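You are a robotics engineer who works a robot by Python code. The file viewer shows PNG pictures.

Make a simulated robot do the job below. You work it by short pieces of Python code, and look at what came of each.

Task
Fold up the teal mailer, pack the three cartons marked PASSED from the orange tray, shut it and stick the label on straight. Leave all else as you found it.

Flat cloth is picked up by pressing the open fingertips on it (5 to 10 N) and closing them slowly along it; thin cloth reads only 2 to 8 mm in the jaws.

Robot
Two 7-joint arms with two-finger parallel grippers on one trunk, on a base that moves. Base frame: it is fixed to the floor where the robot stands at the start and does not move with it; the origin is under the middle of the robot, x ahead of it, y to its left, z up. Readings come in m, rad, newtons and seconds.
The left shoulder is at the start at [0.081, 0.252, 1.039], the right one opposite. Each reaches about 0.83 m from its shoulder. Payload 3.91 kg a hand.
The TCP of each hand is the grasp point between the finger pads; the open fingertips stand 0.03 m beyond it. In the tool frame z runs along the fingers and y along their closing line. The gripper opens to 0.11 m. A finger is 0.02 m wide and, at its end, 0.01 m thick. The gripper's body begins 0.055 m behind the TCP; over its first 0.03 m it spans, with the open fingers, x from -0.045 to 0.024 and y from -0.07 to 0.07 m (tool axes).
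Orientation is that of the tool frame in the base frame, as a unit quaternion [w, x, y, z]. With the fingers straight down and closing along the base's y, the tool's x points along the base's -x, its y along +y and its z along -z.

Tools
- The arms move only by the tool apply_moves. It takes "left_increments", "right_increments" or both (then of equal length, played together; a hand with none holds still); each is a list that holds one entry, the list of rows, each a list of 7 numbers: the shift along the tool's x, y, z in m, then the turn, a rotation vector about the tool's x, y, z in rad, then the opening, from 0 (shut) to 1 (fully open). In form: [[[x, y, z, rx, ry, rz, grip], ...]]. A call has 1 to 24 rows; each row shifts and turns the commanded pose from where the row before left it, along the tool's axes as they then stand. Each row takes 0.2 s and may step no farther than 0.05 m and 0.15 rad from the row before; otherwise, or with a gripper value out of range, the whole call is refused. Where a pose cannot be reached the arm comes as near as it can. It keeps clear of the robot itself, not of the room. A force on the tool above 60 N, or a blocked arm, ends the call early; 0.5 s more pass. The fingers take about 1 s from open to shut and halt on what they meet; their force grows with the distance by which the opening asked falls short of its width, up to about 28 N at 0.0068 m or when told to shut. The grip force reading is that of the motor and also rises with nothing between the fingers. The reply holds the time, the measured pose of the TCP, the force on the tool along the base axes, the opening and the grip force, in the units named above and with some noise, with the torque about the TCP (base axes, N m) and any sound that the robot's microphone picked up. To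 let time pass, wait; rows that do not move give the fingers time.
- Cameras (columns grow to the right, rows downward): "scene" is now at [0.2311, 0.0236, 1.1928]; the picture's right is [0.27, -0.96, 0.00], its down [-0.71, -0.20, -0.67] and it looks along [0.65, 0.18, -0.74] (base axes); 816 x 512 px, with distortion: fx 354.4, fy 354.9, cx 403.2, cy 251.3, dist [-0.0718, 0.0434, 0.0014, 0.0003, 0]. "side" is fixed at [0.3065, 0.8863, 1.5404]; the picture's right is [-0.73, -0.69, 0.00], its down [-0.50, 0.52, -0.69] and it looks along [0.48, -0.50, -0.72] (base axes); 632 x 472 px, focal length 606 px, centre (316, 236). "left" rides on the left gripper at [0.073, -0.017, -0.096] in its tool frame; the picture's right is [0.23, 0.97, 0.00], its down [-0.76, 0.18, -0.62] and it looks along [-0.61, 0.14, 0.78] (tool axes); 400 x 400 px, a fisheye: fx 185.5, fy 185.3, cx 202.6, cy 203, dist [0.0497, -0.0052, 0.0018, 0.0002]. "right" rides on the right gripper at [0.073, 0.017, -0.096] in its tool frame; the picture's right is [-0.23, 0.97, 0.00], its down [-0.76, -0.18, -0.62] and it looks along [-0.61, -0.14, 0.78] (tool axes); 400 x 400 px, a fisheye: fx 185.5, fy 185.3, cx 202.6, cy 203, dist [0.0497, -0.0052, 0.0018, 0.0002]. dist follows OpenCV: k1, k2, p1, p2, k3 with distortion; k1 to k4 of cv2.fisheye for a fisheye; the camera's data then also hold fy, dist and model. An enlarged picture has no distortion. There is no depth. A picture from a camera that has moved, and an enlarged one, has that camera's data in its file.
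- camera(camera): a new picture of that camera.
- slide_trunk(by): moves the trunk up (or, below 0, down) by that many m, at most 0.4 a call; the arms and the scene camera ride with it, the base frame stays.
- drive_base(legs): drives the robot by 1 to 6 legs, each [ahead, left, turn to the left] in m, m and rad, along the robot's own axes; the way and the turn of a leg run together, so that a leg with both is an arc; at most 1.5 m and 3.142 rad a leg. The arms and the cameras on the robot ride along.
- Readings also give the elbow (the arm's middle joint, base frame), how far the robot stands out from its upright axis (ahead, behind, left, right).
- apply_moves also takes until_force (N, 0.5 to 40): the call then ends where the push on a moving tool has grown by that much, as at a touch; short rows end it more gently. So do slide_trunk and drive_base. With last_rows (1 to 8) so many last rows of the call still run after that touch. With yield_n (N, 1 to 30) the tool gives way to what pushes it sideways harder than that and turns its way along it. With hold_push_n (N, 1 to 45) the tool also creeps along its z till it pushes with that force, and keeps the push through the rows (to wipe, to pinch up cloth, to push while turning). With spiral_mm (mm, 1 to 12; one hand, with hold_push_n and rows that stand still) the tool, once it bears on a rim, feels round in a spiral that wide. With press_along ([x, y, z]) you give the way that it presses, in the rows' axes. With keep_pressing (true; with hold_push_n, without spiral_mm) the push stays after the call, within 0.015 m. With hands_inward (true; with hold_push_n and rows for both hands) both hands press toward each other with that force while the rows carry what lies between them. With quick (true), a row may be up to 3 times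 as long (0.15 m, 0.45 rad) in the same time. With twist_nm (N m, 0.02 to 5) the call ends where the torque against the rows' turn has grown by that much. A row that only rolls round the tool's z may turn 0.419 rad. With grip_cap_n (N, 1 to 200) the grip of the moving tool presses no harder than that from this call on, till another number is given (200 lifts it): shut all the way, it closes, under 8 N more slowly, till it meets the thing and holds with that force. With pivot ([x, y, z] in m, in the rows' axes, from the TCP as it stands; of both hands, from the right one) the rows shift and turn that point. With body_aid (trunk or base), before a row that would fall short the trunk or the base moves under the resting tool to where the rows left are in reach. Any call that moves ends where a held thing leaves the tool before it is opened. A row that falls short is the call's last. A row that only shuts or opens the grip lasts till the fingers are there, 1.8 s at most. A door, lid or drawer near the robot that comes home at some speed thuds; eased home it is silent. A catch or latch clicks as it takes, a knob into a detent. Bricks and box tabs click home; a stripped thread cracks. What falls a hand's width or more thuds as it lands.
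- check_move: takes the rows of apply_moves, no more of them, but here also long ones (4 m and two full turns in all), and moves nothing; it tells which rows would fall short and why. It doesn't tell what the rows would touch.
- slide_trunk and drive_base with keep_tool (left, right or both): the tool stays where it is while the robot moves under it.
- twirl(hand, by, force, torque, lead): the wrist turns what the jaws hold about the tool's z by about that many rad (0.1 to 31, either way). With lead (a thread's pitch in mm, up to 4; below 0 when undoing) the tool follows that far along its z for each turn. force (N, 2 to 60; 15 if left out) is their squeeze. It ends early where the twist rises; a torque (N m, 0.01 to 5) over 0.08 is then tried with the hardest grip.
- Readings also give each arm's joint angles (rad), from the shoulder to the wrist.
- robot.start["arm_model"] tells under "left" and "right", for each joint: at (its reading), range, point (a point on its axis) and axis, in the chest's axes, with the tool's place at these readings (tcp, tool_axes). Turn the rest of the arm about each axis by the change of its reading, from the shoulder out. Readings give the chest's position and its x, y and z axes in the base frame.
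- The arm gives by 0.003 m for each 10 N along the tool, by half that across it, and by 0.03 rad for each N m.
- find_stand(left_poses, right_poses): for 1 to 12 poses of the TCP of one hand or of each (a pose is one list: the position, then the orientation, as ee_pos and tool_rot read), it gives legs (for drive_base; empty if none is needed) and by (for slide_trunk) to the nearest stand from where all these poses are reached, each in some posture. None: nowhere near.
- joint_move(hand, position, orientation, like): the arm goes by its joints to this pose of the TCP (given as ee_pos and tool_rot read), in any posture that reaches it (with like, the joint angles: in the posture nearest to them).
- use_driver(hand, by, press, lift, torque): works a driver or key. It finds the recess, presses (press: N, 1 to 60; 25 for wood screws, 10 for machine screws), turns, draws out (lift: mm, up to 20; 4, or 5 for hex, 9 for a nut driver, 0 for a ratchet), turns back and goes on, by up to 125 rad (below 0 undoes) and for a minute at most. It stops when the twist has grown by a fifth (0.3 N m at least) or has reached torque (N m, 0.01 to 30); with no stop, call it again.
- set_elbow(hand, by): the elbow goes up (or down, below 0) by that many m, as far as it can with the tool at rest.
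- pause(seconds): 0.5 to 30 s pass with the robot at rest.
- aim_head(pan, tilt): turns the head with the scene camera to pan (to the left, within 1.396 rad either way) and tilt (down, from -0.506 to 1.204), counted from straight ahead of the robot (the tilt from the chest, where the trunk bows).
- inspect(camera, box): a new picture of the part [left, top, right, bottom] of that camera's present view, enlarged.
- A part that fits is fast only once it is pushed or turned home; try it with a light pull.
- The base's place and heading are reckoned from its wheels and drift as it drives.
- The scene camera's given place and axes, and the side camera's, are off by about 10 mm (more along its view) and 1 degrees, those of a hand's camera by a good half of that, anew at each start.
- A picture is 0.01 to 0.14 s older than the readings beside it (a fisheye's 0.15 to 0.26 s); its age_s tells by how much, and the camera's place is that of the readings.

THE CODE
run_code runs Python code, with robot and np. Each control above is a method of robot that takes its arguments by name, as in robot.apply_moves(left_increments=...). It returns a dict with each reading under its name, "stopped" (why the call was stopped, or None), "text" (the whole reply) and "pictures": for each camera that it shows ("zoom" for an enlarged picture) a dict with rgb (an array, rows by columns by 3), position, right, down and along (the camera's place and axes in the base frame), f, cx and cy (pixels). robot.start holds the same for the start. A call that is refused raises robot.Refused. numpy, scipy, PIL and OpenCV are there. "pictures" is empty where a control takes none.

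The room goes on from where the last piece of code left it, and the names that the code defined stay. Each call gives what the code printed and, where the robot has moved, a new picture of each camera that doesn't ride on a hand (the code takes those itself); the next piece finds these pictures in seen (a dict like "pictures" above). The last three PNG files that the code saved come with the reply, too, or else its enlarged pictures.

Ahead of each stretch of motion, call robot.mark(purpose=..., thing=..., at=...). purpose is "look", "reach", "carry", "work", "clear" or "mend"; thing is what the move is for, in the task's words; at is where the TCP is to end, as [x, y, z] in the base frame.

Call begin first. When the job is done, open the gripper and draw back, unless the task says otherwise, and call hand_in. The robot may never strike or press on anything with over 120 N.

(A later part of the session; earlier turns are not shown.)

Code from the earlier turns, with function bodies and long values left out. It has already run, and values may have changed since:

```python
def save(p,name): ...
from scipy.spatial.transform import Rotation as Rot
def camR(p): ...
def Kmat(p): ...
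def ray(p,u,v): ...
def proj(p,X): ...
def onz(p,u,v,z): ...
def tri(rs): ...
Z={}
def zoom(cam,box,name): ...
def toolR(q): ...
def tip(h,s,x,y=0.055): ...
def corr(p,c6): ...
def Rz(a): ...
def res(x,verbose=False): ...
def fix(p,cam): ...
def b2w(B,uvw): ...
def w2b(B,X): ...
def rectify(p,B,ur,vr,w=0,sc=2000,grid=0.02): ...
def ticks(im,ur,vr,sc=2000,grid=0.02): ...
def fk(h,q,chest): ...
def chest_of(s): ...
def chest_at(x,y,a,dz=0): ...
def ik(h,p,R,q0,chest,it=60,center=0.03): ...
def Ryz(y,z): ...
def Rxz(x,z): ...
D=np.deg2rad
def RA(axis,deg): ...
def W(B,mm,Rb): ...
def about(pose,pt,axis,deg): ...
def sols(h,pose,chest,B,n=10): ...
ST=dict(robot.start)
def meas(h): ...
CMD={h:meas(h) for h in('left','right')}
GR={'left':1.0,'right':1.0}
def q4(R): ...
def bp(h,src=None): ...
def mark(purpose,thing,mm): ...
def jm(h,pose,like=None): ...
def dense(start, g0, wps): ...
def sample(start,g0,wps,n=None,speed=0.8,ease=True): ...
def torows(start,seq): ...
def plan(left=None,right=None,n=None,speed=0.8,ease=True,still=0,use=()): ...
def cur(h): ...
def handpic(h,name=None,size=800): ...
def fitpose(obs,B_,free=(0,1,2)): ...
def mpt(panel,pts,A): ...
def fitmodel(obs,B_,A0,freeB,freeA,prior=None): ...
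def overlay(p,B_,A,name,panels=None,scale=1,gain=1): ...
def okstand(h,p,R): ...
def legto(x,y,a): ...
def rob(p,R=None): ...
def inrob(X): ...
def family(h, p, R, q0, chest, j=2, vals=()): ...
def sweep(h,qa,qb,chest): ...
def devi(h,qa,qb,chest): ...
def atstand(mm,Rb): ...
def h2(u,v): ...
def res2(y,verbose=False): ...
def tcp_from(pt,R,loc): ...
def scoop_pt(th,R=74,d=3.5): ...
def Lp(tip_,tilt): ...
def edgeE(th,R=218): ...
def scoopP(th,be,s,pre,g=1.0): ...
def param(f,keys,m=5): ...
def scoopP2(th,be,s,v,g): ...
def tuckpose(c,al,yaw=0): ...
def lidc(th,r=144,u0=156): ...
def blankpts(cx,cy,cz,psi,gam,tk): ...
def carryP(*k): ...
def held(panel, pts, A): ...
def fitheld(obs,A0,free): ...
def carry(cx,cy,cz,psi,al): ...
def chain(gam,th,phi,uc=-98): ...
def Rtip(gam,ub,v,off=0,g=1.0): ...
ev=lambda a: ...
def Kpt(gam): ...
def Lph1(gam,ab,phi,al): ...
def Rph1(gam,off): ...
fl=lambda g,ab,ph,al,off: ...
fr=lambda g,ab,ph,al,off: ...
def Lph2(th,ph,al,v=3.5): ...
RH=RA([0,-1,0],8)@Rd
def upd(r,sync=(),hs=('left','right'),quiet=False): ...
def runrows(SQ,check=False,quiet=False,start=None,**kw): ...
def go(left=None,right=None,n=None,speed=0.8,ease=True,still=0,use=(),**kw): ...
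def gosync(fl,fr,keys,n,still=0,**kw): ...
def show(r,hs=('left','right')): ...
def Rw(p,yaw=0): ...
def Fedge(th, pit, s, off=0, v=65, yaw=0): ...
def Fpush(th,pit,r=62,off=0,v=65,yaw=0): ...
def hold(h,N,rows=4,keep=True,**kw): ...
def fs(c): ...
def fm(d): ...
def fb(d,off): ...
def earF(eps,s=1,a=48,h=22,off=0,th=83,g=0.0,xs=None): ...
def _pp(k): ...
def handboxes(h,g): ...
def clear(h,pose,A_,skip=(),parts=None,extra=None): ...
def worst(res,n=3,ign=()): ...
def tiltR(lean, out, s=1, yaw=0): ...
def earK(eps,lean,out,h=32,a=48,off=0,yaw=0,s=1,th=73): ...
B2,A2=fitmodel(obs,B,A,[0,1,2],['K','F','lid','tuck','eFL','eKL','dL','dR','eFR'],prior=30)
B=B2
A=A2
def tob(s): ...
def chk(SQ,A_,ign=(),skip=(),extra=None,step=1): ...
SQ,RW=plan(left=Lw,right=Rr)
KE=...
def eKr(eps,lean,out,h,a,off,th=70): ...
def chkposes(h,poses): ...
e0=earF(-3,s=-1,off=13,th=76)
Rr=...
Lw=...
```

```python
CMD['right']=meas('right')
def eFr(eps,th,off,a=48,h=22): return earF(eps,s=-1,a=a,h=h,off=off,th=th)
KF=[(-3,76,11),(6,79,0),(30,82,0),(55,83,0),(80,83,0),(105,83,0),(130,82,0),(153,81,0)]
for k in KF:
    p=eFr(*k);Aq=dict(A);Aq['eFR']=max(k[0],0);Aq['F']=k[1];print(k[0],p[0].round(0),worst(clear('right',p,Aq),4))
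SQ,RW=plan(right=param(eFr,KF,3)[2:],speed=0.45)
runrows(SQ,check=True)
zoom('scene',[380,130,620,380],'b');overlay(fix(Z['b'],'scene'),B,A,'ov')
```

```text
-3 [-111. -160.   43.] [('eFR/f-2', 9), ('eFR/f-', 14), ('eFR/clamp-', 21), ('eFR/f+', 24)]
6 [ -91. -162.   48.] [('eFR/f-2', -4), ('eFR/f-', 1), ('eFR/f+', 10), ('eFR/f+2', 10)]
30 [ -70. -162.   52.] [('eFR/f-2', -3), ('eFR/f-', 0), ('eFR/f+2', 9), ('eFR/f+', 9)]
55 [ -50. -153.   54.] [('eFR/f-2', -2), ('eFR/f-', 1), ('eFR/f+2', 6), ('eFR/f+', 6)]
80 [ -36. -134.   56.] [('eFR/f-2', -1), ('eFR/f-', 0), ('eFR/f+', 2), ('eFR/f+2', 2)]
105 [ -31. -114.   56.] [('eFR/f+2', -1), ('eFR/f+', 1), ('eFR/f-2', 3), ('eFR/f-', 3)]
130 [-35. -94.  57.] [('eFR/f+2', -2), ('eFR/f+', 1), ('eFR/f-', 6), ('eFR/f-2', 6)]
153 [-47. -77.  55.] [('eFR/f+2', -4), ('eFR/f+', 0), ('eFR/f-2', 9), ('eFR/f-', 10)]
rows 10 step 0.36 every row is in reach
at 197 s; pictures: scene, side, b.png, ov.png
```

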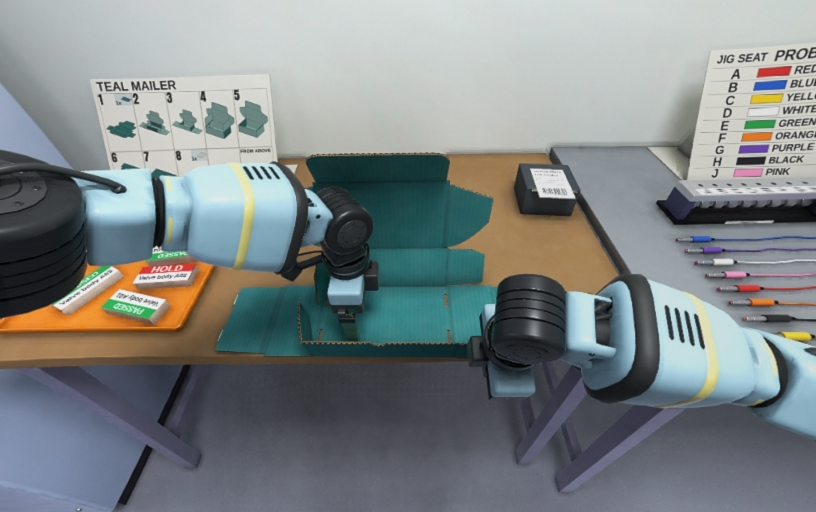

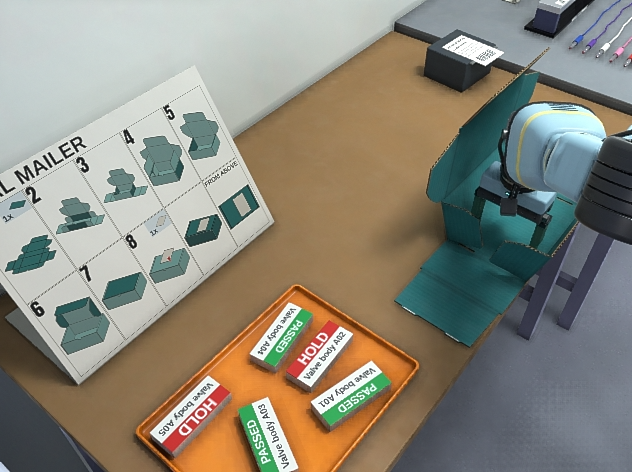

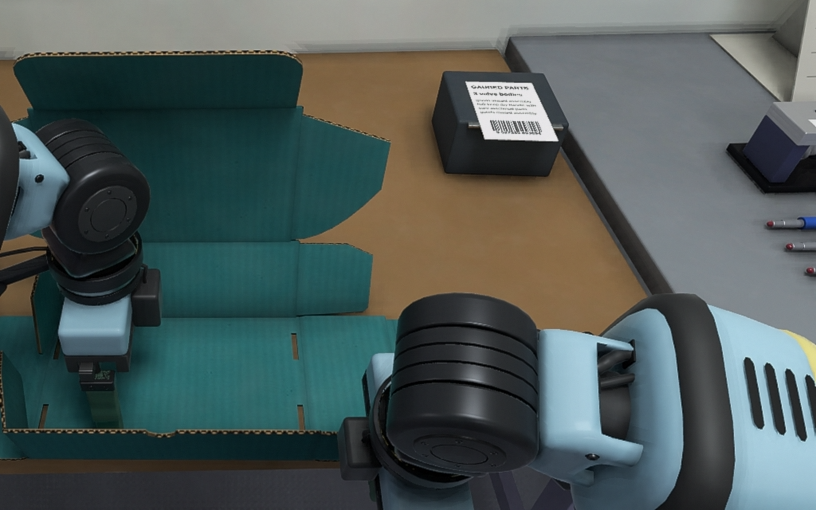

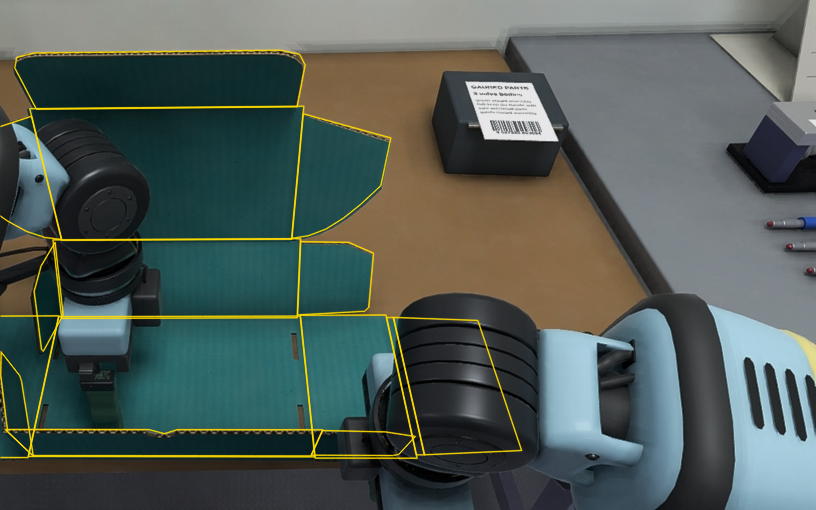

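```python
mark('work','teal mailer: fold the right front ear in',eFr(*KF[-1])[0])
r=go(right=param(eFr,KF,3)[2:],n=14,still=1)
back=param(eFr,[KF[-1],(125,80,1),(95,78,3),(68,76,8)],2)
mark('reach','teal mailer: right back ear',(55,-232,52))
r=go(right=back+[((-10,-200,58),tiltR(10,22,-1),0),((55,-232,52),tiltR(12,39,-1),0)],speed=0.7)
zoom('scene',[290,130,530,380],'a');overlay(fix(Z['a'],'scene'),B,dict(A,eFR=80),'ov',scale=1.5)
```

```text
rows 15 t 200.7 stopped: None
  right uvw [-46.1 -75.5  51.2] z [ 0.15  0.   -0.99] y [-0.99 -0.01 -0.15] F [ 0.1 -1.2  0.6] M [-0.02  0.03  0.01] w 0.0 gf 21.6 q [ 1.59  0.29 -1.32  1.6   0.99 -1.63 -0.35]
rows 12 t 203.6 stopped: None
  right uvw [  54.9 -231.3   50. ] z [ 0.17  0.62 -0.77] y [-0.98  0.06 -0.17] F [-0.1  1.5  0.1] M [ 0.04 -0.02  0.01] w 0.0 gf 22.1 q [ 1.41  0.65 -0.96  1.29  1.59 -1.14 -1.19]
at 204 s; pictures: scene, side, a.png, ov.png
```

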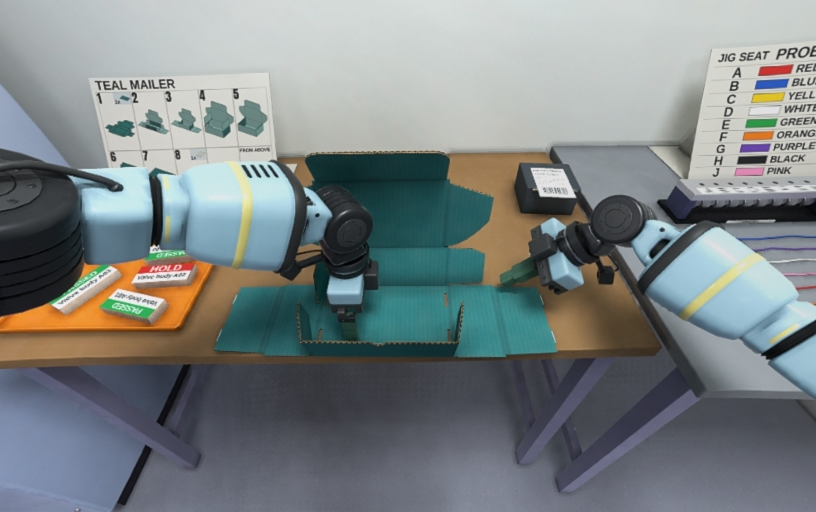

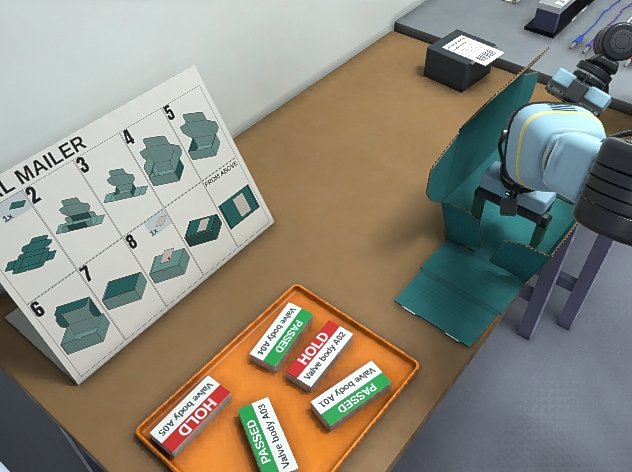

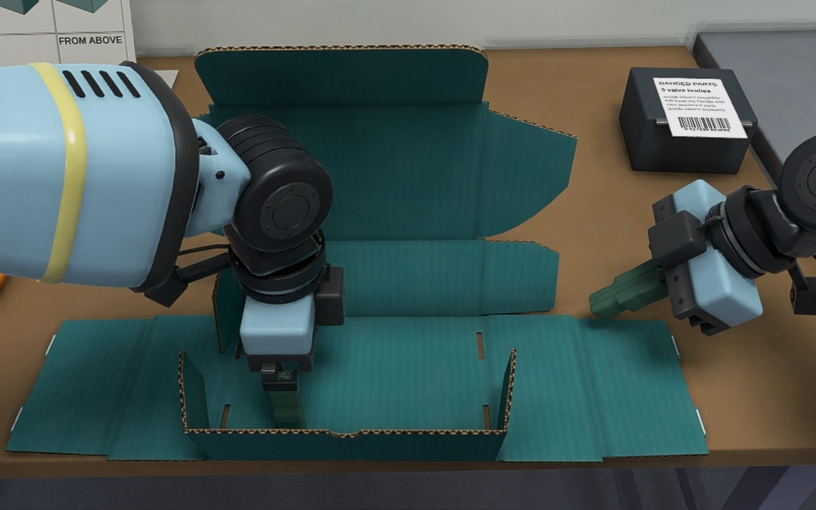

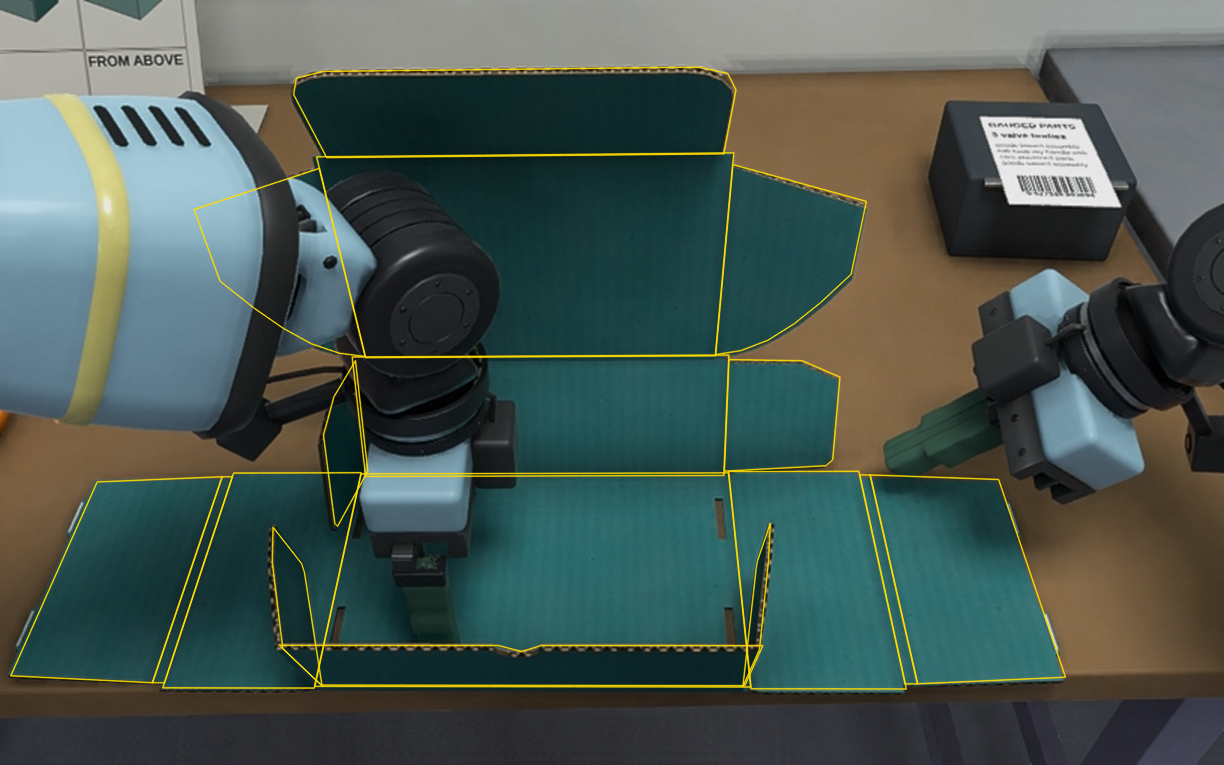

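```python
A['eFR']=80
KE=[(-7,12,45,28,55,17),(15,12,47,28,52,7),(40,14,46,30,50,1),(65,18,38,32,50,0),(90,21,23,34,49,0),(115,21,12,32,48,0),(140,21,6,30,48,0),(159,21,4,29,48,0)]
def eKr(eps,lean,out,h,a,off,th=72): return earK(eps,lean,out,h,a,off,0,-1,th)
p0=eKr(-7,12,45,28,55,19,70)
SQ,RW=plan(right=[((102,-224,42),tiltR(12,44,-1),0),p0],speed=0.6);chk(SQ,A)
mark('reach','teal mailer: right back ear',p0[0])
r=go(right=[((102,-224,42),tiltR(12,44,-1),0),p0],speed=0.6)
mark('work','teal mailer: fold the right back ear in',eKr(*KE[-1])[0])
r=go(right=param(eKr,KE,3)[1:],n=17,still=1)
```

```text
r 0 [  72. -232.   49.] 0.0 [('iR/f+', 19), ('iR/f-', 21), ('eKR/f-', 24)]
r 1 [  96. -227.   44.] 0.0 [('eKR/f+', 16), ('eKR/f-', 18), ('iR/f+', 24)]
r 2 [ 108. -215.   39.] 0.0 [('eKR/f+', 10), ('eKR/f-', 18), ('eKR/f+2', 21)]
r 3 [ 113. -196.   35.] 0.0 [('eKR/f+2', 2), ('eKR/f+', 6), ('eKR/f-2', 14)]
r 4 [ 115. -185.   33.] 0.0 [('eKR/f+2', -1), ('eKR/f+', 8), ('eKR/f-2', 10)]
rows 5 t 205.0 stopped: None
  right uvw [ 114.2 -182.1   30.6] z [ 0.15  0.7  -0.7 ] y [-0.99  0.06 -0.15] F [-0.5  0.5  0.8] M [-0.01 -0.01 -0.01] w 0.0 gf 22.3 q [ 1.5   0.35 -0.91  0.77  1.66 -1.17 -1.48]
rows 18 t 208.7 stopped: None
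  right uvw [ 44.8 -73.4  60.5] z [ 0.36  0.07 -0.93] y [-0.93  0.01 -0.36] F [-0.7 -0.9 -0.1] M [-0.03 -0.01  0.  ] w 0.0 gf 21.8 q [ 1.64  0.25 -1.33  1.38  0.87 -1.4  -0.47]
at 209 s; pictures: scene, side
```

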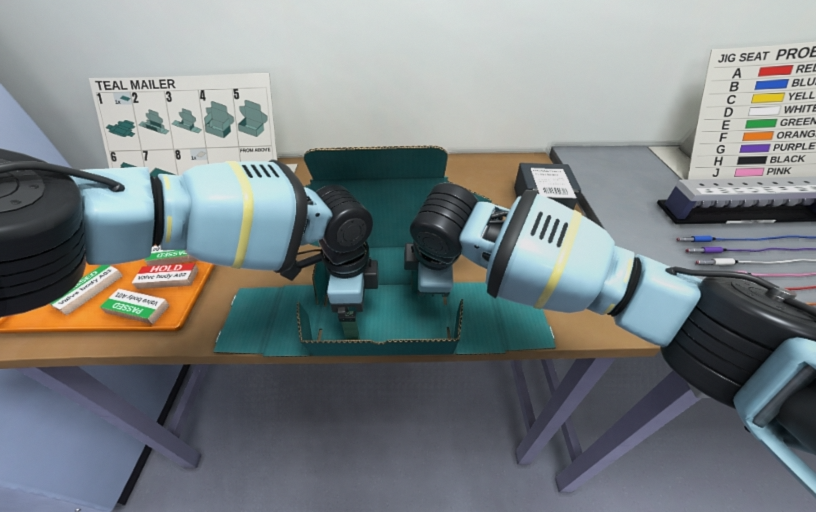

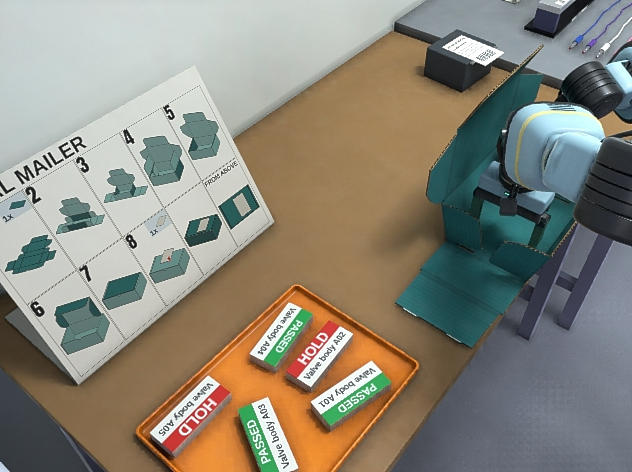

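```python
from scipy.optimize import brentq
def Rs(s,lam,beta): return RA([1,0,0],-s*beta)@Ryz([0,1,0],[np.sin(D(lam)),0,-np.cos(D(lam))])
def edgepts(lo,hi,d=1.0):
    lo=np.array(lo,float);hi=np.array(hi,float);P=[]
    for ax in range(3):
        o=[k for k in range(3) if k!=ax]
        for a in(lo,hi):
            for b in(lo,hi):
                t=np.linspace(lo[ax],hi[ax],int((hi[ax]-lo[ax])/d)+2);Q=np.zeros((len(t),3));Q[:,ax]=t;Q[:,o[0]]=a[o[0]];Q[:,o[1]]=b[o[1]];P.append(Q)
    return np.concatenate(P)
def fpts(g,sg):
    hb=handboxes('left',g);k='f+' if sg>0 else 'f-';return np.r_[edgepts(*hb[k]),edgepts(*hb[k+'2'])]
def Aside(s,th,psi,A0=None):
    S='L' if s>0 else 'R';Aq=dict(A0 or A);Aq.update({'o'+S:th,'s'+S:psi/2,'i'+S:psi/2})
    if th>75:
        for e in('eF','eK'): Aq[e+S]=max(Aq[e+S],min(90,th))
    return Aq
def sidepose(s,th,psi,lam,beta,ut,r,g,off=0):
    S='L' if s>0 else 'R';Aq=Aside(s,th,psi);R=Rs(s,lam,beta);sg=-s
    P,Pn,Pr=mpt('i'+S,[(ut,s*(204+r),-3),(ut,s*(204+r),-4),(ut,s*(205+r),-3)],Aq);no=Pn-P;er=Pr-P
    p=P-R@np.array([0,sg*(55*g+5),30]);Q=np.r_[fpts(g,sg),fpts(g,-sg)]@R.T+p
    rr=(Q-P)@er+r;m=(Q[:,0]>-69.5)&(rr<78.6)&(rr>(0 if psi>20 else -80))
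    if not m.any(): m=Q[:,0]>Q[:,0].max()-1
    return (p+no*(off-((Q[m]-P)@no).min()),R,g)
def outgap(s,th,pose):
    S='L' if s>0 else 'R';P,Pn,Pr=mpt('o'+S,[(0,s*116,-3),(0,s*116,-4),(0,s*117,-3)],{'o'+S:th});Q=fpts(pose[2],s)@pose[1].T+pose[0]
    m=((Q-P)@(Pr-P)<83);return ((Q[m]-P)@(Pn-P)).min() if m.any() else 99
def straddle(s,psi,lam,beta,ut,r,gap=0,th=90,off=0):
    g=brentq(lambda g:outgap(s,th,sidepose(s,th,psi,lam,beta,ut,r,g,off))-gap,0.0,1.0) if True else 0
    return sidepose(s,th,psi,lam,beta,ut,r,g,off)
A['eKR']=83
KS=[(0,0,60,30,-62,47,0,4),(8,0,60,33,-62,47,0,0),(22,0,58,42,-54,47,0,0),(40,0,54,52,-46,48,0,0),(58,0,44,57,-32,50,0,0),(76,0,30,57,-18,51,0.1,0),(92,6,19,54,-10,52,0.3,0),(92,40,13,52,-6,52,0.6,0),(91,75,10,48,-4,50,0.76,0)]
for k in KS:
    p=sidepose(-1,*k);print(k[:2],p[0].round(0),p[1][:,2].round(2),round(outgap(-1,k[0],p),1),worst(clear('right',p,Aside(-1,*k[:2])),4))
Aup=dict(A,K=87,F=87,lid=5)
for k in [(75,10,48,-4,50,3),(90,10,45,-4,50,1),(112,8,34,-3,52,0),(135,7,22,-2,55,0),(157,6,11,-1,59,0),(172,5,4,0,62,0),(180,5,0,0,63,0)]:
    try:
        p=straddle(-1,*k);print(k[:1],p[0].round(0),round(p[2]*110,1),worst(clear('right',p,Aside(-1,90,k[0],Aup)),4))
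    except Exception as e: print(k,e)
back=param(eKr,[KE[-1],(135,21,7,30,48,1),(110,21,14,32,48,2),(88,21,25,34,49,4),(62,18,38,32,50,8)],2)
chkposes('right',back[1::2]+[((-40,-235,70),Rs(-1,35,35)@RA([0,0,1],-45),0)]+[sidepose(-1,*k) for k in KS]+[straddle(-1,135,7,22,-2,55,0),straddle(-1,172,5,4,0,62,0)])
print(back[-1][1].round(2),(Rs(-1,35,35)@RA([0,0,1],-45)).round(2))
```

```text
(0, 0) [ -88. -263.  -13.] [ 0.87  0.25 -0.43] 99 [('iR/f+', 4), ('iR/f+2', 8), ('iR/f-', 8), ('iR/f-2', 10)]
(8, 0) [ -88. -264.   11.] [ 0.87  0.27 -0.42] 99 [('iR/f+', 0), ('iR/f-', 6), ('iR/f+2', 8), ('iR/f-2', 9)]
(22, 0) [ -79. -261.   43.] [ 0.85  0.35 -0.39] 99 [('iR/f+2', 0), ('iR/f+', 1), ('iR/f-2', 9), ('iR/f-', 9)]
(40, 0) [ -70. -244.   84.] [ 0.81  0.46 -0.36] 99 [('iR/f+2', 0), ('iR/f+', 5), ('iR/f-', 15), ('iR/f-2', 15)]
(58, 0) [ -53. -218.  118.] [ 0.69  0.6  -0.39] 99 [('iR/f+', 0), ('iR/f+2', 3), ('iR/f-', 10), ('iR/f-2', 17)]
(76, 0) [ -33. -186.  137.] [ 0.5   0.73 -0.47] 99 [('iR/f+', 2), ('iR/f+2', 11), ('iR/f-', 16), ('iR/f-2', 30)]
(92, 6) [ -20. -148.  138.] [ 0.33  0.76 -0.56] 99 [('iR/f+', 1), ('iR/f+2', 19), ('iR/f-', 21), ('sR/f-', 26)]
(92, 40) [ -13. -125.  116.] [ 0.22  0.77 -0.6 ] 5.9 [('iR/f+', 0), ('oR/f-', 7), ('eFR/f-', 9), ('sR/f-', 11)]
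(91, 75) [  -9. -117.   88.] [ 0.17  0.73 -0.66] 4.5 [('iR/f+', 1), ('oR/f-', 6), ('eFR/f-', 7), ('eKR/f-', 13)]
(75, 10, 48, -4, 50, 3) f(a) and f(b) must have different signs
(90, 10, 45, -4, 50, 1) f(a) and f(b) must have different signs
(112,) [ -7. -84. 131.] 62.8 [('iR/f-', 1), ('sR/f-', 5), ('oR/f-', 12), ('eFR/f-', 16)]
(135, 7, 22, -2, 55, 0) f(a) and f(b) must have different signs
(157, 6, 11, -1, 59, 0) f(a) and f(b) must have different signs
(172, 5, 4, 0, 62, 0) f(a) and f(b) must have different signs
(180, 5, 0, 0, 63, 0) f(a) and f(b) must have different signs
Traceback (most recent call last):
  File "code95", line 42, in <module>
    chkposes('right',back[1::2]+[((-40,-235,70),Rs(-1,35,35)@RA([0,0,1],-45),0)]+[sidepose(-1,*k) for k in KS]+[straddle(-1,135,7,22,-2,55,0),straddle(-1,172,5,4,0,62,0)])
                                                                                                                ~~~~~~~~^^^^^^^^^^^^^^^^^^^^^
  File "code95", line 30, in straddle
    g=brentq(lambda g:outgap(s,th,sidepose(s,th,psi,lam,beta,ut,r,g,off))-gap,0.0,1.0) if True else 0
      ~~~~~~^^^^^^^^^^^^^^^^^^^^^^^^^^^^^^^^^^^^^^^^^^^^^^^^^^^^^^^^^^^^^^^^^^^^^^^^^^
ValueError: f(a) and f(b) must have different signs
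at 209 s; pictures: none, as the robot has not moved
```

```python
def sidepose(s,th,psi,lam,beta,ut,r,g,off=0):
    S='L' if s>0 else 'R';Aq=Aside(s,th,psi);R=Rs(s,lam,beta);sg=-s
    P,Pn,Pr=mpt('i'+S,[(ut,s*(204+r),-3),(ut,s*(204+r),-4),(ut,s*(205+r),-3)],Aq);no=Pn-P;er=Pr-P
    p=P-R@np.array([0,sg*(55*g+5),30]);Q=(np.r_[fpts(g,sg),fpts(g,-sg)] if psi<20 else fpts(g,sg))@R.T+p
    rr=(Q-P)@er+r;m=(Q[:,0]>-69.5)&(rr<78.6)&(rr>(0 if psi>20 else -80))
    if not m.any(): m=Q[:,0]>Q[:,0].max()-1
    return (p+no*(off-((Q[m]-P)@no).min()),R,g)
def straddle(s,psi,lam,beta,ut,r,gap=0,th=90,off=0):
    f=lambda g:outgap(s,th,sidepose(s,th,psi,lam,beta,ut,r,g,off))-gap
    gs=np.linspace(1,0,21);v=[f(g) for g in gs]
    if v[0]<0: g=1.0
    else:
        i=next((i for i in range(21) if v[i]<0),None);g=0.0 if i is None else brentq(f,gs[i],gs[i-1])
    return sidepose(s,th,psi,lam,beta,ut,r,g,off)
KP=[(75,10,48,-4,50,3),(90,10,45,-4,50,1),(112,8,34,-3,52,0),(135,7,22,-2,55,0),(157,6,11,-1,59,0),(172,5,4,0,62,0),(180,5,0,0,63,0)]
for k in KP:
    p=straddle(-1,*k);print(k[:1],p[0].round(0),round(p[2]*110,1),worst(clear('right',p,Aside(-1,90,k[0],Aup)),4))
back=param(eKr,[KE[-1],(135,21,7,30,48,1),(110,21,14,32,48,2),(88,21,25,34,49,4),(62,18,38,32,50,8)],2)
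Rm=Rot.from_matrix(back[-1][1]);Re=Rot.from_matrix(Rs(-1,60,30));dr=(Re*Rm.inv()).as_rotvec();print(np.degrees(np.linalg.norm(dr)))
def Rmix(t): return (Rot.from_rotvec(dr*t)*Rm).as_matrix()
chkposes('right',back[1::2]+[((-40,-235,70),Rmix(0.5),0),((-120,-262,30),Rmix(0.9),0)]+[sidepose(-1,*k) for k in KS]+[straddle(-1,*k) for k in KP[1::2]])
```

```text
(75,) [  -9. -117.   90.] 79.7 [('iR/f+', 1), ('oR/f-', 3), ('eFR/f-', 6), ('eKR/f-', 9)]
(90,) [  -9. -113.   81.] 77.6 [('iR/f+', 1), ('oR/f-', 1), ('eFR/f-', 4), ('eKR/f-', 7)]
(112,) [  -7. -108.   74.] 65.5 [('oR/f-', 1), ('iR/f+', 2), ('eFR/f-', 4), ('eKR/f-', 5)]
(135,) [  -6. -106.   65.] 50.7 [('iR/f+', 0), ('oR/f-', 1), ('eFR/f-', 4), ('eKR/f-', 4)]
(157,) [  -4. -107.   55.] 33.1 [('oR/f-', 0), ('iR/f+', 1), ('eFR/f-', 3), ('eKR/f-', 4)]
(172,) [  -3. -111.   49.] 18.4 [('iR/f+', 0), ('oR/f-', 0), ('iR/f+2', 2), ('oR/f-2', 2)]
(180,) [  -3. -113.   47.] 9.7 [('oR/f-2', 0), ('oR/f-', 0), ('iR/f+', 0), ('iR/f+2', 0)]
98.54550927194036
every row is in reach
at 209 s; pictures: scene, side
```

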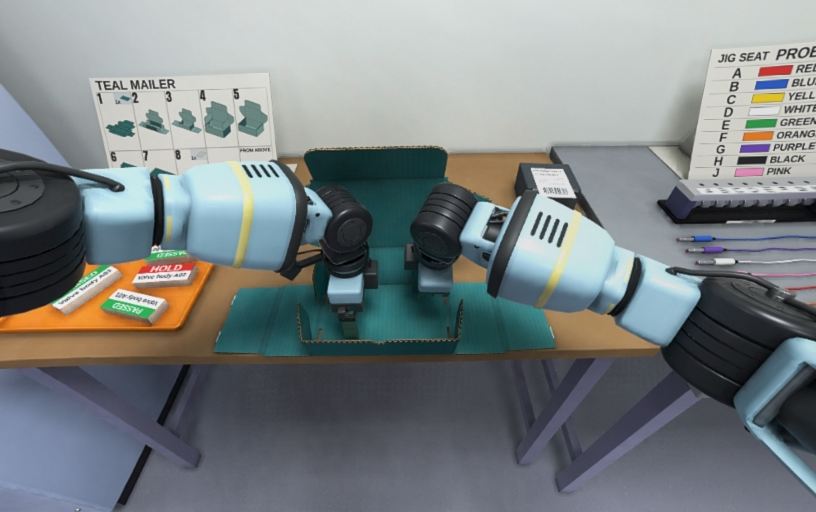

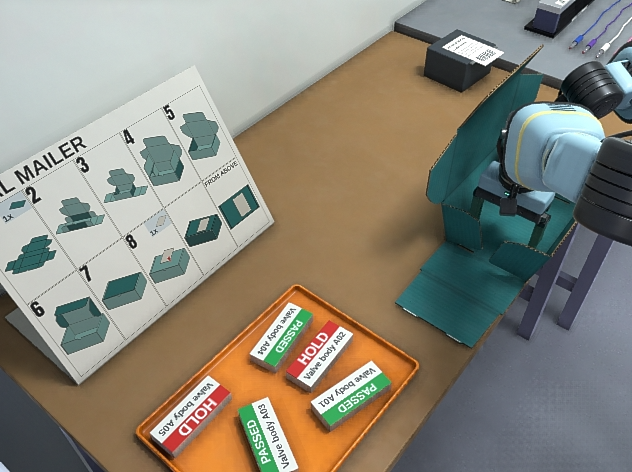

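```python
zoom('scene',[200,270,400,380],'a');zoom('scene',[400,270,600,380],'b')
overlay(fix(Z['b'],'scene'),B,dict(A,eKR=158),'ov')
```

```text
at 209 s; pictures: a.png, b.png, ov.png
```

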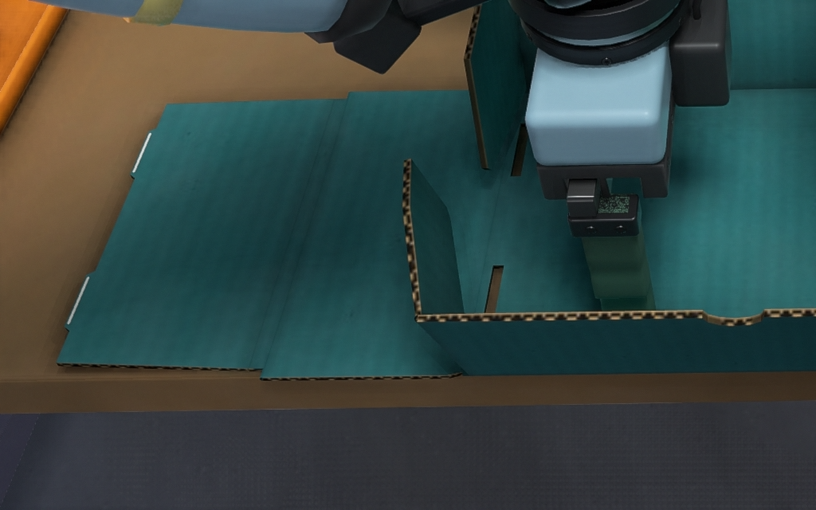

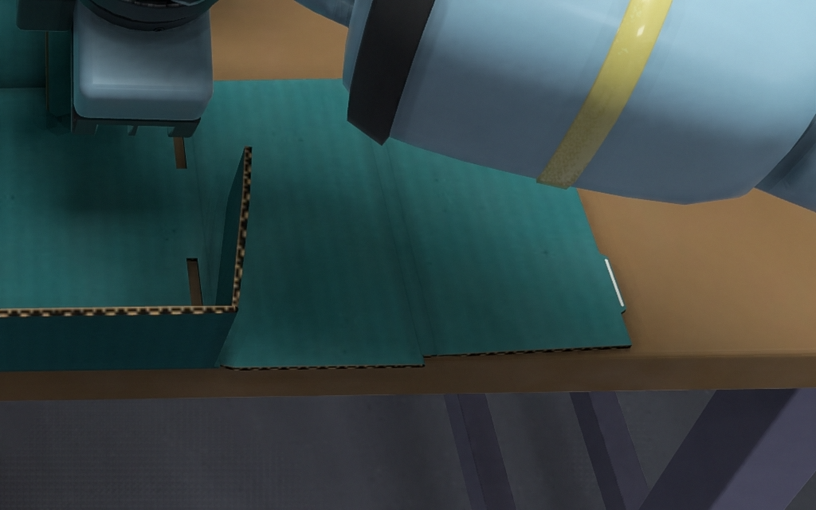

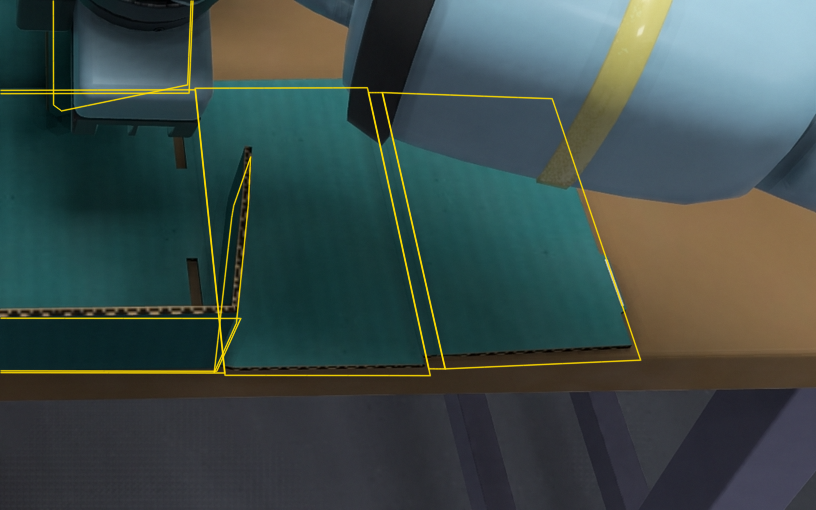

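```python
pa=fix(Z['a'],'scene');pb=fix(Z['b'],'scene')
obs=[(pa,'iL',(-68,282.6),(57,362)),(pa,'iL',(68,282.6),(164,103)),(pa,'oL',(-75,197.5),(261,377)),(pa,'oL',(75,197.5),(349,92)),(pa,'F',(-155,113),(418,318)),(pa,'eFL',(-137.5,182),(408,161)),(pa,'F',(-155,10),(703,314)),(pa,'F',(-155,-10),(766,313)),
(pb,'iR',(-68,-282.6),(631,345)),(pb,'oR',(-75,-197.5),(424,364)),(pb,'F',(-155,-113),(236,310)),(pb,'eFR',(-137.5,-182),(248,149))]
B2,A2=fitmodel(obs,B,A,[0,1,2],['F','eFL','eFR'],prior=30)
E=[onz(pa,20,381,0.778),onz(pa,800,372,0.778),onz(pb,660,358,0.778),onz(pb,810,355,0.778)]
for e in E: print(np.round(e,4),(w2b(B2,e)*1000).round(1))
```

```text
B [0.5788 0.1057 0.089  0.782 ] {'F': 73.0, 'eFL': 75.2, 'eFR': 78.8} sd [0.    0.    0.001 0.175 0.335 0.335] res [[1, 1], [4, 3], [-1, -1], [0, 0], [-3, 0], [0, 0], [2, 0], [-5, 0], [1, -1], [0, -1], [1, -1], [0, 0]]
[0.4791 0.3956 0.778 ] [-73.5 297.6  -4. ]
[0.5066 0.0783 0.778 ] [-74.3 -20.9  -4. ]
[ 0.5332 -0.1933  0.778 ] [ -71.9 -293.8   -4. ]
[ 0.539  -0.2535  0.778 ] [ -71.5 -354.2   -4. ]
at 209 s; pictures: none, as the robot has not moved
```

```python
B=B2;A.update({k:A2[k] for k in('F','eFL','eFR')})
TE=[np.array(E[0]),np.array(E[2])]
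def tabpts():
    a,b=TE;d=(b-a)/np.linalg.norm(b-a);n=np.array([-d[1],d[0],0]);n*=np.sign(n[0]);P=[]
    for t in np.arange(-0.45,0.72,0.008):
        for k in np.arange(0,0.26,0.008): P.append(a+d*t+n*k)
        for z in(0.008,0.016,0.024,0.032): P.append(a+d*t-[0,0,z])
    P=np.array(P);return (P-[B[0],B[1],B[3]])@Rz(B[2])*1000
TB={'table':tabpts()};print(TB['table'][:2],w2b(B,TE[0]))
back=param(eKr,[KE[-1],(135,21,7,30,48,1),(110,21,14,32,48,2),(88,21,25,34,49,4),(62,18,38,32,50,8)],2)
ps=sidepose(-1,0,0,60,30,-62,47,0,4);pe=(ps[0]+np.array([-42,0,0]),ps[1],0)
Rm=Rot.from_matrix(back[-1][1]);dr=(Rot.from_matrix(pe[1])*Rm.inv()).as_rotvec()
Rw_=back[1:]+[((10,-205,74),Rmix(0.17),0),((-55,-240,72),Rmix(0.5),0),((-128,-260,42),Rmix(0.88),0),pe]
CMD['right']=meas('right')
SQ,RW=plan(right=Rw_,speed=0.75);n=len(SQ['right'])
pL,RL_=CMD['left'];du=Rz(B[2])@np.array([-0.020,0,0])
tt=np.clip((np.arange(n)+1-(n-11))/8,0,1);tt=tt*tt*(3-2*tt)
SQ['left']=[(pL+du*t,RL_,GR['left']) for t in tt]
chk({'right':SQ['right']},A,extra=TB);print(tt.round(2));runrows(SQ,check=True)
```

```text
[[-74.757  747.5864  -4.    ]
 [-66.757  747.608   -4.    ]] [-0.0735  0.2976 -0.004 ]
r 0 [ 32. -90.  68.] 0.0 [('eFR/body', 8), ('eKR/f-2', 18), ('eKR/f-', 19)]
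r 1 [  26. -111.   71.] 0.0 [('eKR/f-2', -3), ('eKR/f-', -1), ('eKR/f+2', -1)]
r 2 [  26. -125.   72.] 0.0 [('eKR/f-2', -6), ('eKR/f+', -5), ('eKR/f-', -5)]
r 3 [  28. -138.   72.] 0.0 [('eKR/f+', -3), ('eKR/f-', -2), ('eKR/f+2', 4)]
r 4 [  31. -152.   70.] 0.0 [('eKR/f+', 8), ('eKR/f-', 9), ('eKR/f+2', 17)]
r 5 [  39. -165.   66.] 0.0 [('dR/body', 17), ('eKR/f+', 19), ('eKR/f-', 20)]
r 6 [  44. -176.   62.] 0.0 [('dR/body', 20), ('eKR/f+', 29), ('eKR/f-', 30)]
r 7 [  36. -187.   66.] 0.0 [('oR/f+', 35), ('eKR/f+', 37), ('oR/f-', 38)]
r 8 [  23. -197.   71.] 0.0 [('oR/f+', 41), ('oR/f-', 44), ('sR/f+', 44)]
r 9 [  10. -205.   74.] 0.0 [('oR/f+', 45), ('sR/f+', 45), ('oR/f-', 47)]
r 10 [  -1. -213.   74.] 0.0 [('sR/f+', 46), ('oR/f+', 46), ('iR/f+', 46)]
r 11 [ -12. -219.   74.] 0.0 [('sR/f+', 46), ('iR/f+', 46), ('oR/f+', 46)]
r 12 [ -23. -225.   73.] 0.0 [('table/cam', 47), ('sR/f+', 47), ('iR/f+', 47)]
r 13 [ -34. -231.   73.] 0.0 [('iR/f+', 47), ('iR/f-', 48), ('sR/f+', 48)]
r 14 [ -45. -236.   73.] 0.0 [('iR/f-', 47), ('iR/f+', 48), ('sR/f+', 49)]
r 15 [ -55. -240.   72.] 0.0 [('iR/f-', 47), ('iR/f+', 48), ('table/f-', 50)]
r 16 [ -67. -244.   71.] 0.0 [('iR/f-', 46), ('iR/f+', 47), ('table/f-', 48)]
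r 17 [ -80. -247.   69.] 0.0 [('iR/f-', 44), ('iR/f+', 45), ('table/f-', 46)]
r 18 [ -94. -251.   66.] 0.0 [('iR/f-', 41), ('table/f-', 43), ('iR/f+', 43)]
r 19 [-106. -253.   61.] 0.0 [('iR/f-', 39), ('table/f-', 41), ('iR/f+', 43)]
r 20 [-117. -256.   56.] 0.0 [('iR/f-', 40), ('table/f-', 41), ('iR/f+', 44)]
r 21 [-125. -258.   49.] 0.0 [('table/f-', 41), ('iR/f-', 41), ('iR/f+', 45)]
r 22 [-128. -260.   41.] 0.0 [('table/f-', 39), ('iR/f-', 40), ('table/f+', 42)]
r 23 [-129. -262.   21.] 0.0 [('table/f-', 29), ('iR/f-', 30), ('table/f+', 32)]
r 24 [-130. -263.   -2.] 0.0 [('table/f-', 25), ('table/f+', 26), ('iR/f+', 28)]
r 25 [-130. -263.  -13.] 0.0 [('table/f-', 25), ('table/f+', 26), ('iR/f+', 30)]
[0.   0.   0.   0.   0.   0.   0.   0.   0.   0.   0.   0.   0.   0.   0.   0.04 0.16 0.32 0.5  0.68 0.84 0.96 1.   1.   1.   1.  ]
rows 26 step 0.63 every row is in reach
at 209 s; pictures: scene, side
```

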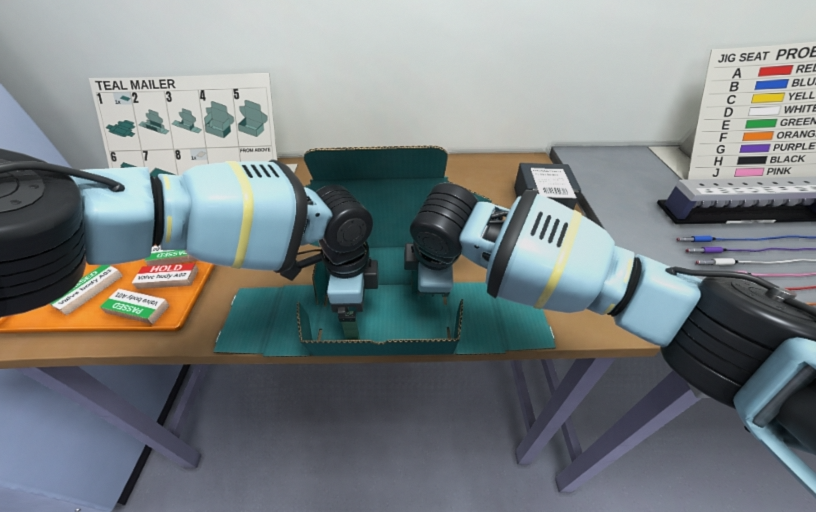

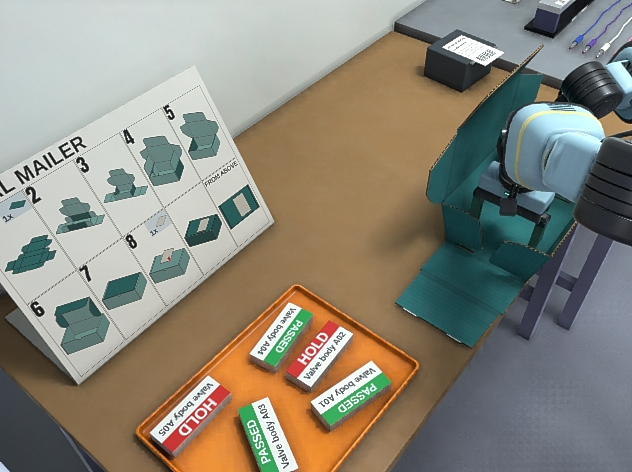

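```python
SQ,RW=plan(right=Rw_,n=24);n=len(SQ['right'])
tt=np.clip((np.arange(n)+1-(n-12))/9,0,1);tt=tt*tt*(3-2*tt)
SQ['left']=[(pL+du*t,RL_,GR['left']) for t in tt]
mark('reach','teal mailer: under the right side panel',pe[0])
r=runrows(SQ)
zoom('scene',[200,270,400,380],'a');zoom('scene',[400,270,600,380],'b');handpic('right')
```

```text
rows 24 t 214.6 stopped: None
  right uvw [-130.3 -264.2  -10.2] z [ 0.86  0.25 -0.44] y [0.   0.87 0.5 ] F [-0.4  0.  -0.4] M [-0.   -0.02 -0.01] w 0.0 gf 22.2 q [ 0.14  0.51 -0.26  2.18  0.05 -0.61  0.95]
  left uvw [-14.   48.9  30.8] z [ 0.  0. -1.] y [ 1.   -0.01  0.  ] F [ 8.7  0.8 25.5] M [0.01 0.03 0.  ] w 0.0966 gf 0.0 q [ 2.11  0.25 -2.1   1.37  1.75 -1.08 -0.52]
at 215 s; pictures: scene, side, a.png, b.png, right.png
```

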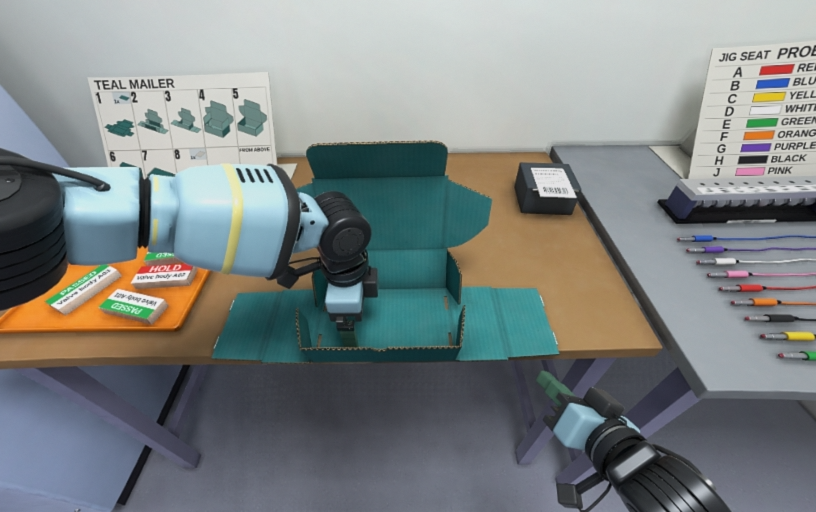

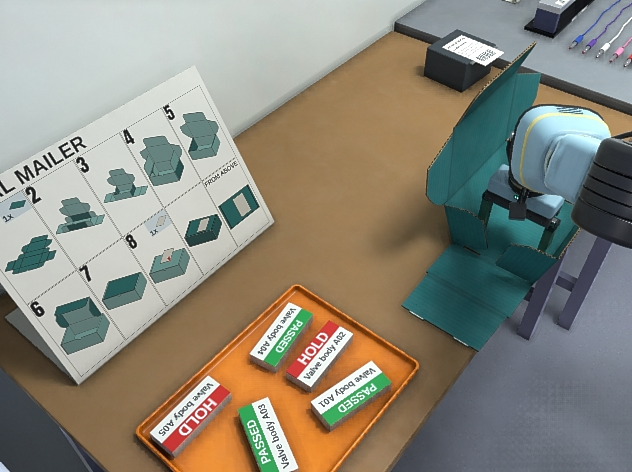

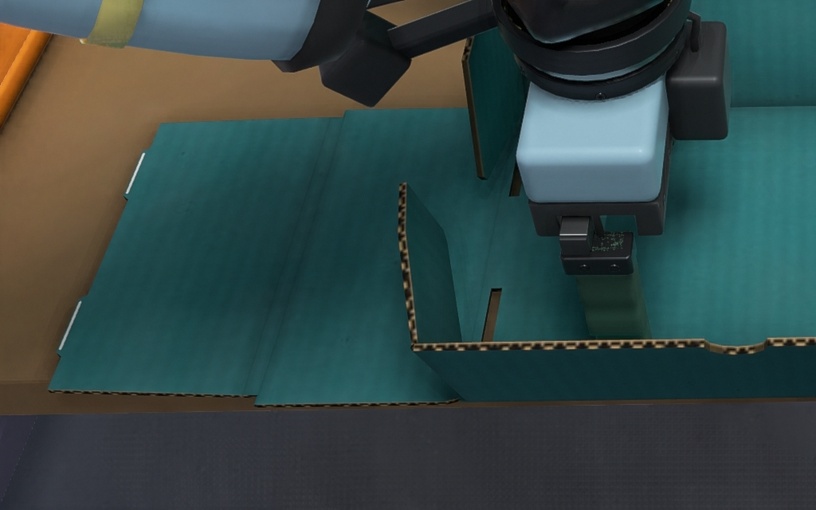

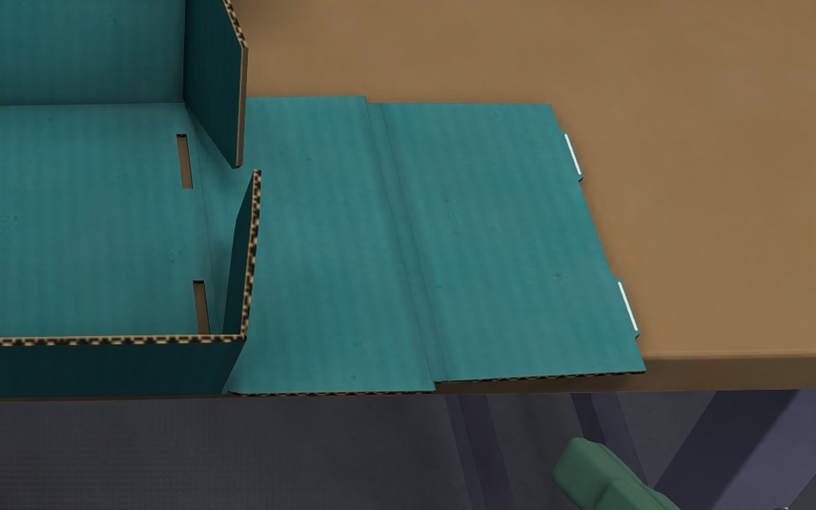

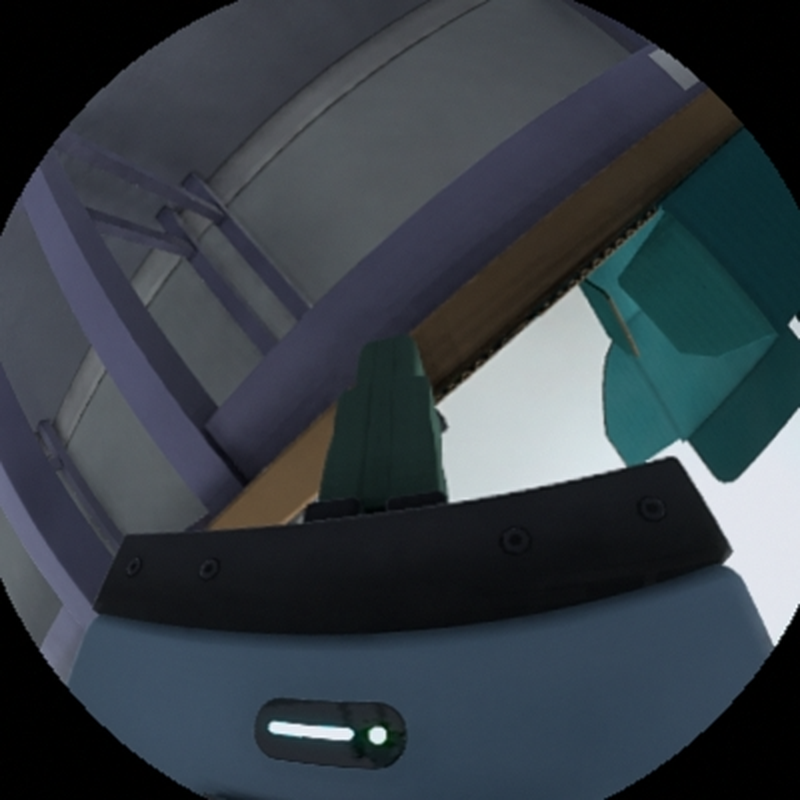

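```python
zoom('scene',[290,130,530,380],'c')
pa=fix(Z['a'],'scene');pb=fix(Z['b'],'scene')
obsS=[(pa,'iL',(-68,282.6),(49,388)),(pa,'iL',(68,282.6),(159,123)),(pa,'oL',(-75,197.5),(256,404)),(pa,'oL',(75,197.5),(345,111)),(pa,'F',(-155,113),(414,347)),(pa,'eFL',(-137.5,182),(403,185)),(pa,'F',(-155,10),(706,343)),(pa,'F',(-155,-10),(769,342)),
(pb,'iR',(-68,-282.6),(646,371)),(pb,'iR',(68,-282.6),(551,104)),(pb,'oR',(-75,-197.5),(435,390)),(pb,'oR',(75,-197.5),(365,96)),(pb,'F',(-155,-113),(244,338)),(pb,'eFR',(-137.5,-182),(257,172)),(pb,'eKR',(138,-182),(245,47)),(pb,'eKR',(81,-182),(240,164)),(pa,'eKL',(138,182),(466,52)),(pa,'eKL',(81,182),(480,175))]
B2,A2=fitmodel(obsS,B,A,[0,1,2],['F','K','eFL','eFR','eKR','eKL'],prior=30)
for e in TE: print((w2b(B2,e)*1000).round(1))
overlay(fix(Z['c'],'scene'),B2,A2,'ov',scale=1.5)
```

```text
B [0.5679 0.1028 0.0892 0.782 ] {'F': 73.1, 'K': 68.4, 'eFL': 74.6, 'eFR': 78.6, 'eKR': 76.2, 'eKL': 86.0} sd [0.    0.    0.001 0.161 0.178 0.326 0.326 0.277 0.269] res [[0, 1], [3, 1], [-1, -1], [0, -1], [-2, 0], [0, 0], [1, 0], [-4, 0], [1, -1], [1, 1], [1, -1], [1, 0], [2, 0], [0, 1], [0, -3], [-1, 0], [-1, 3], [1, 0]]
[-62.4 299.5  -4. ]
[ -60.9 -291.9   -4. ]
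at 215 s; pictures: c.png, ov.png
```

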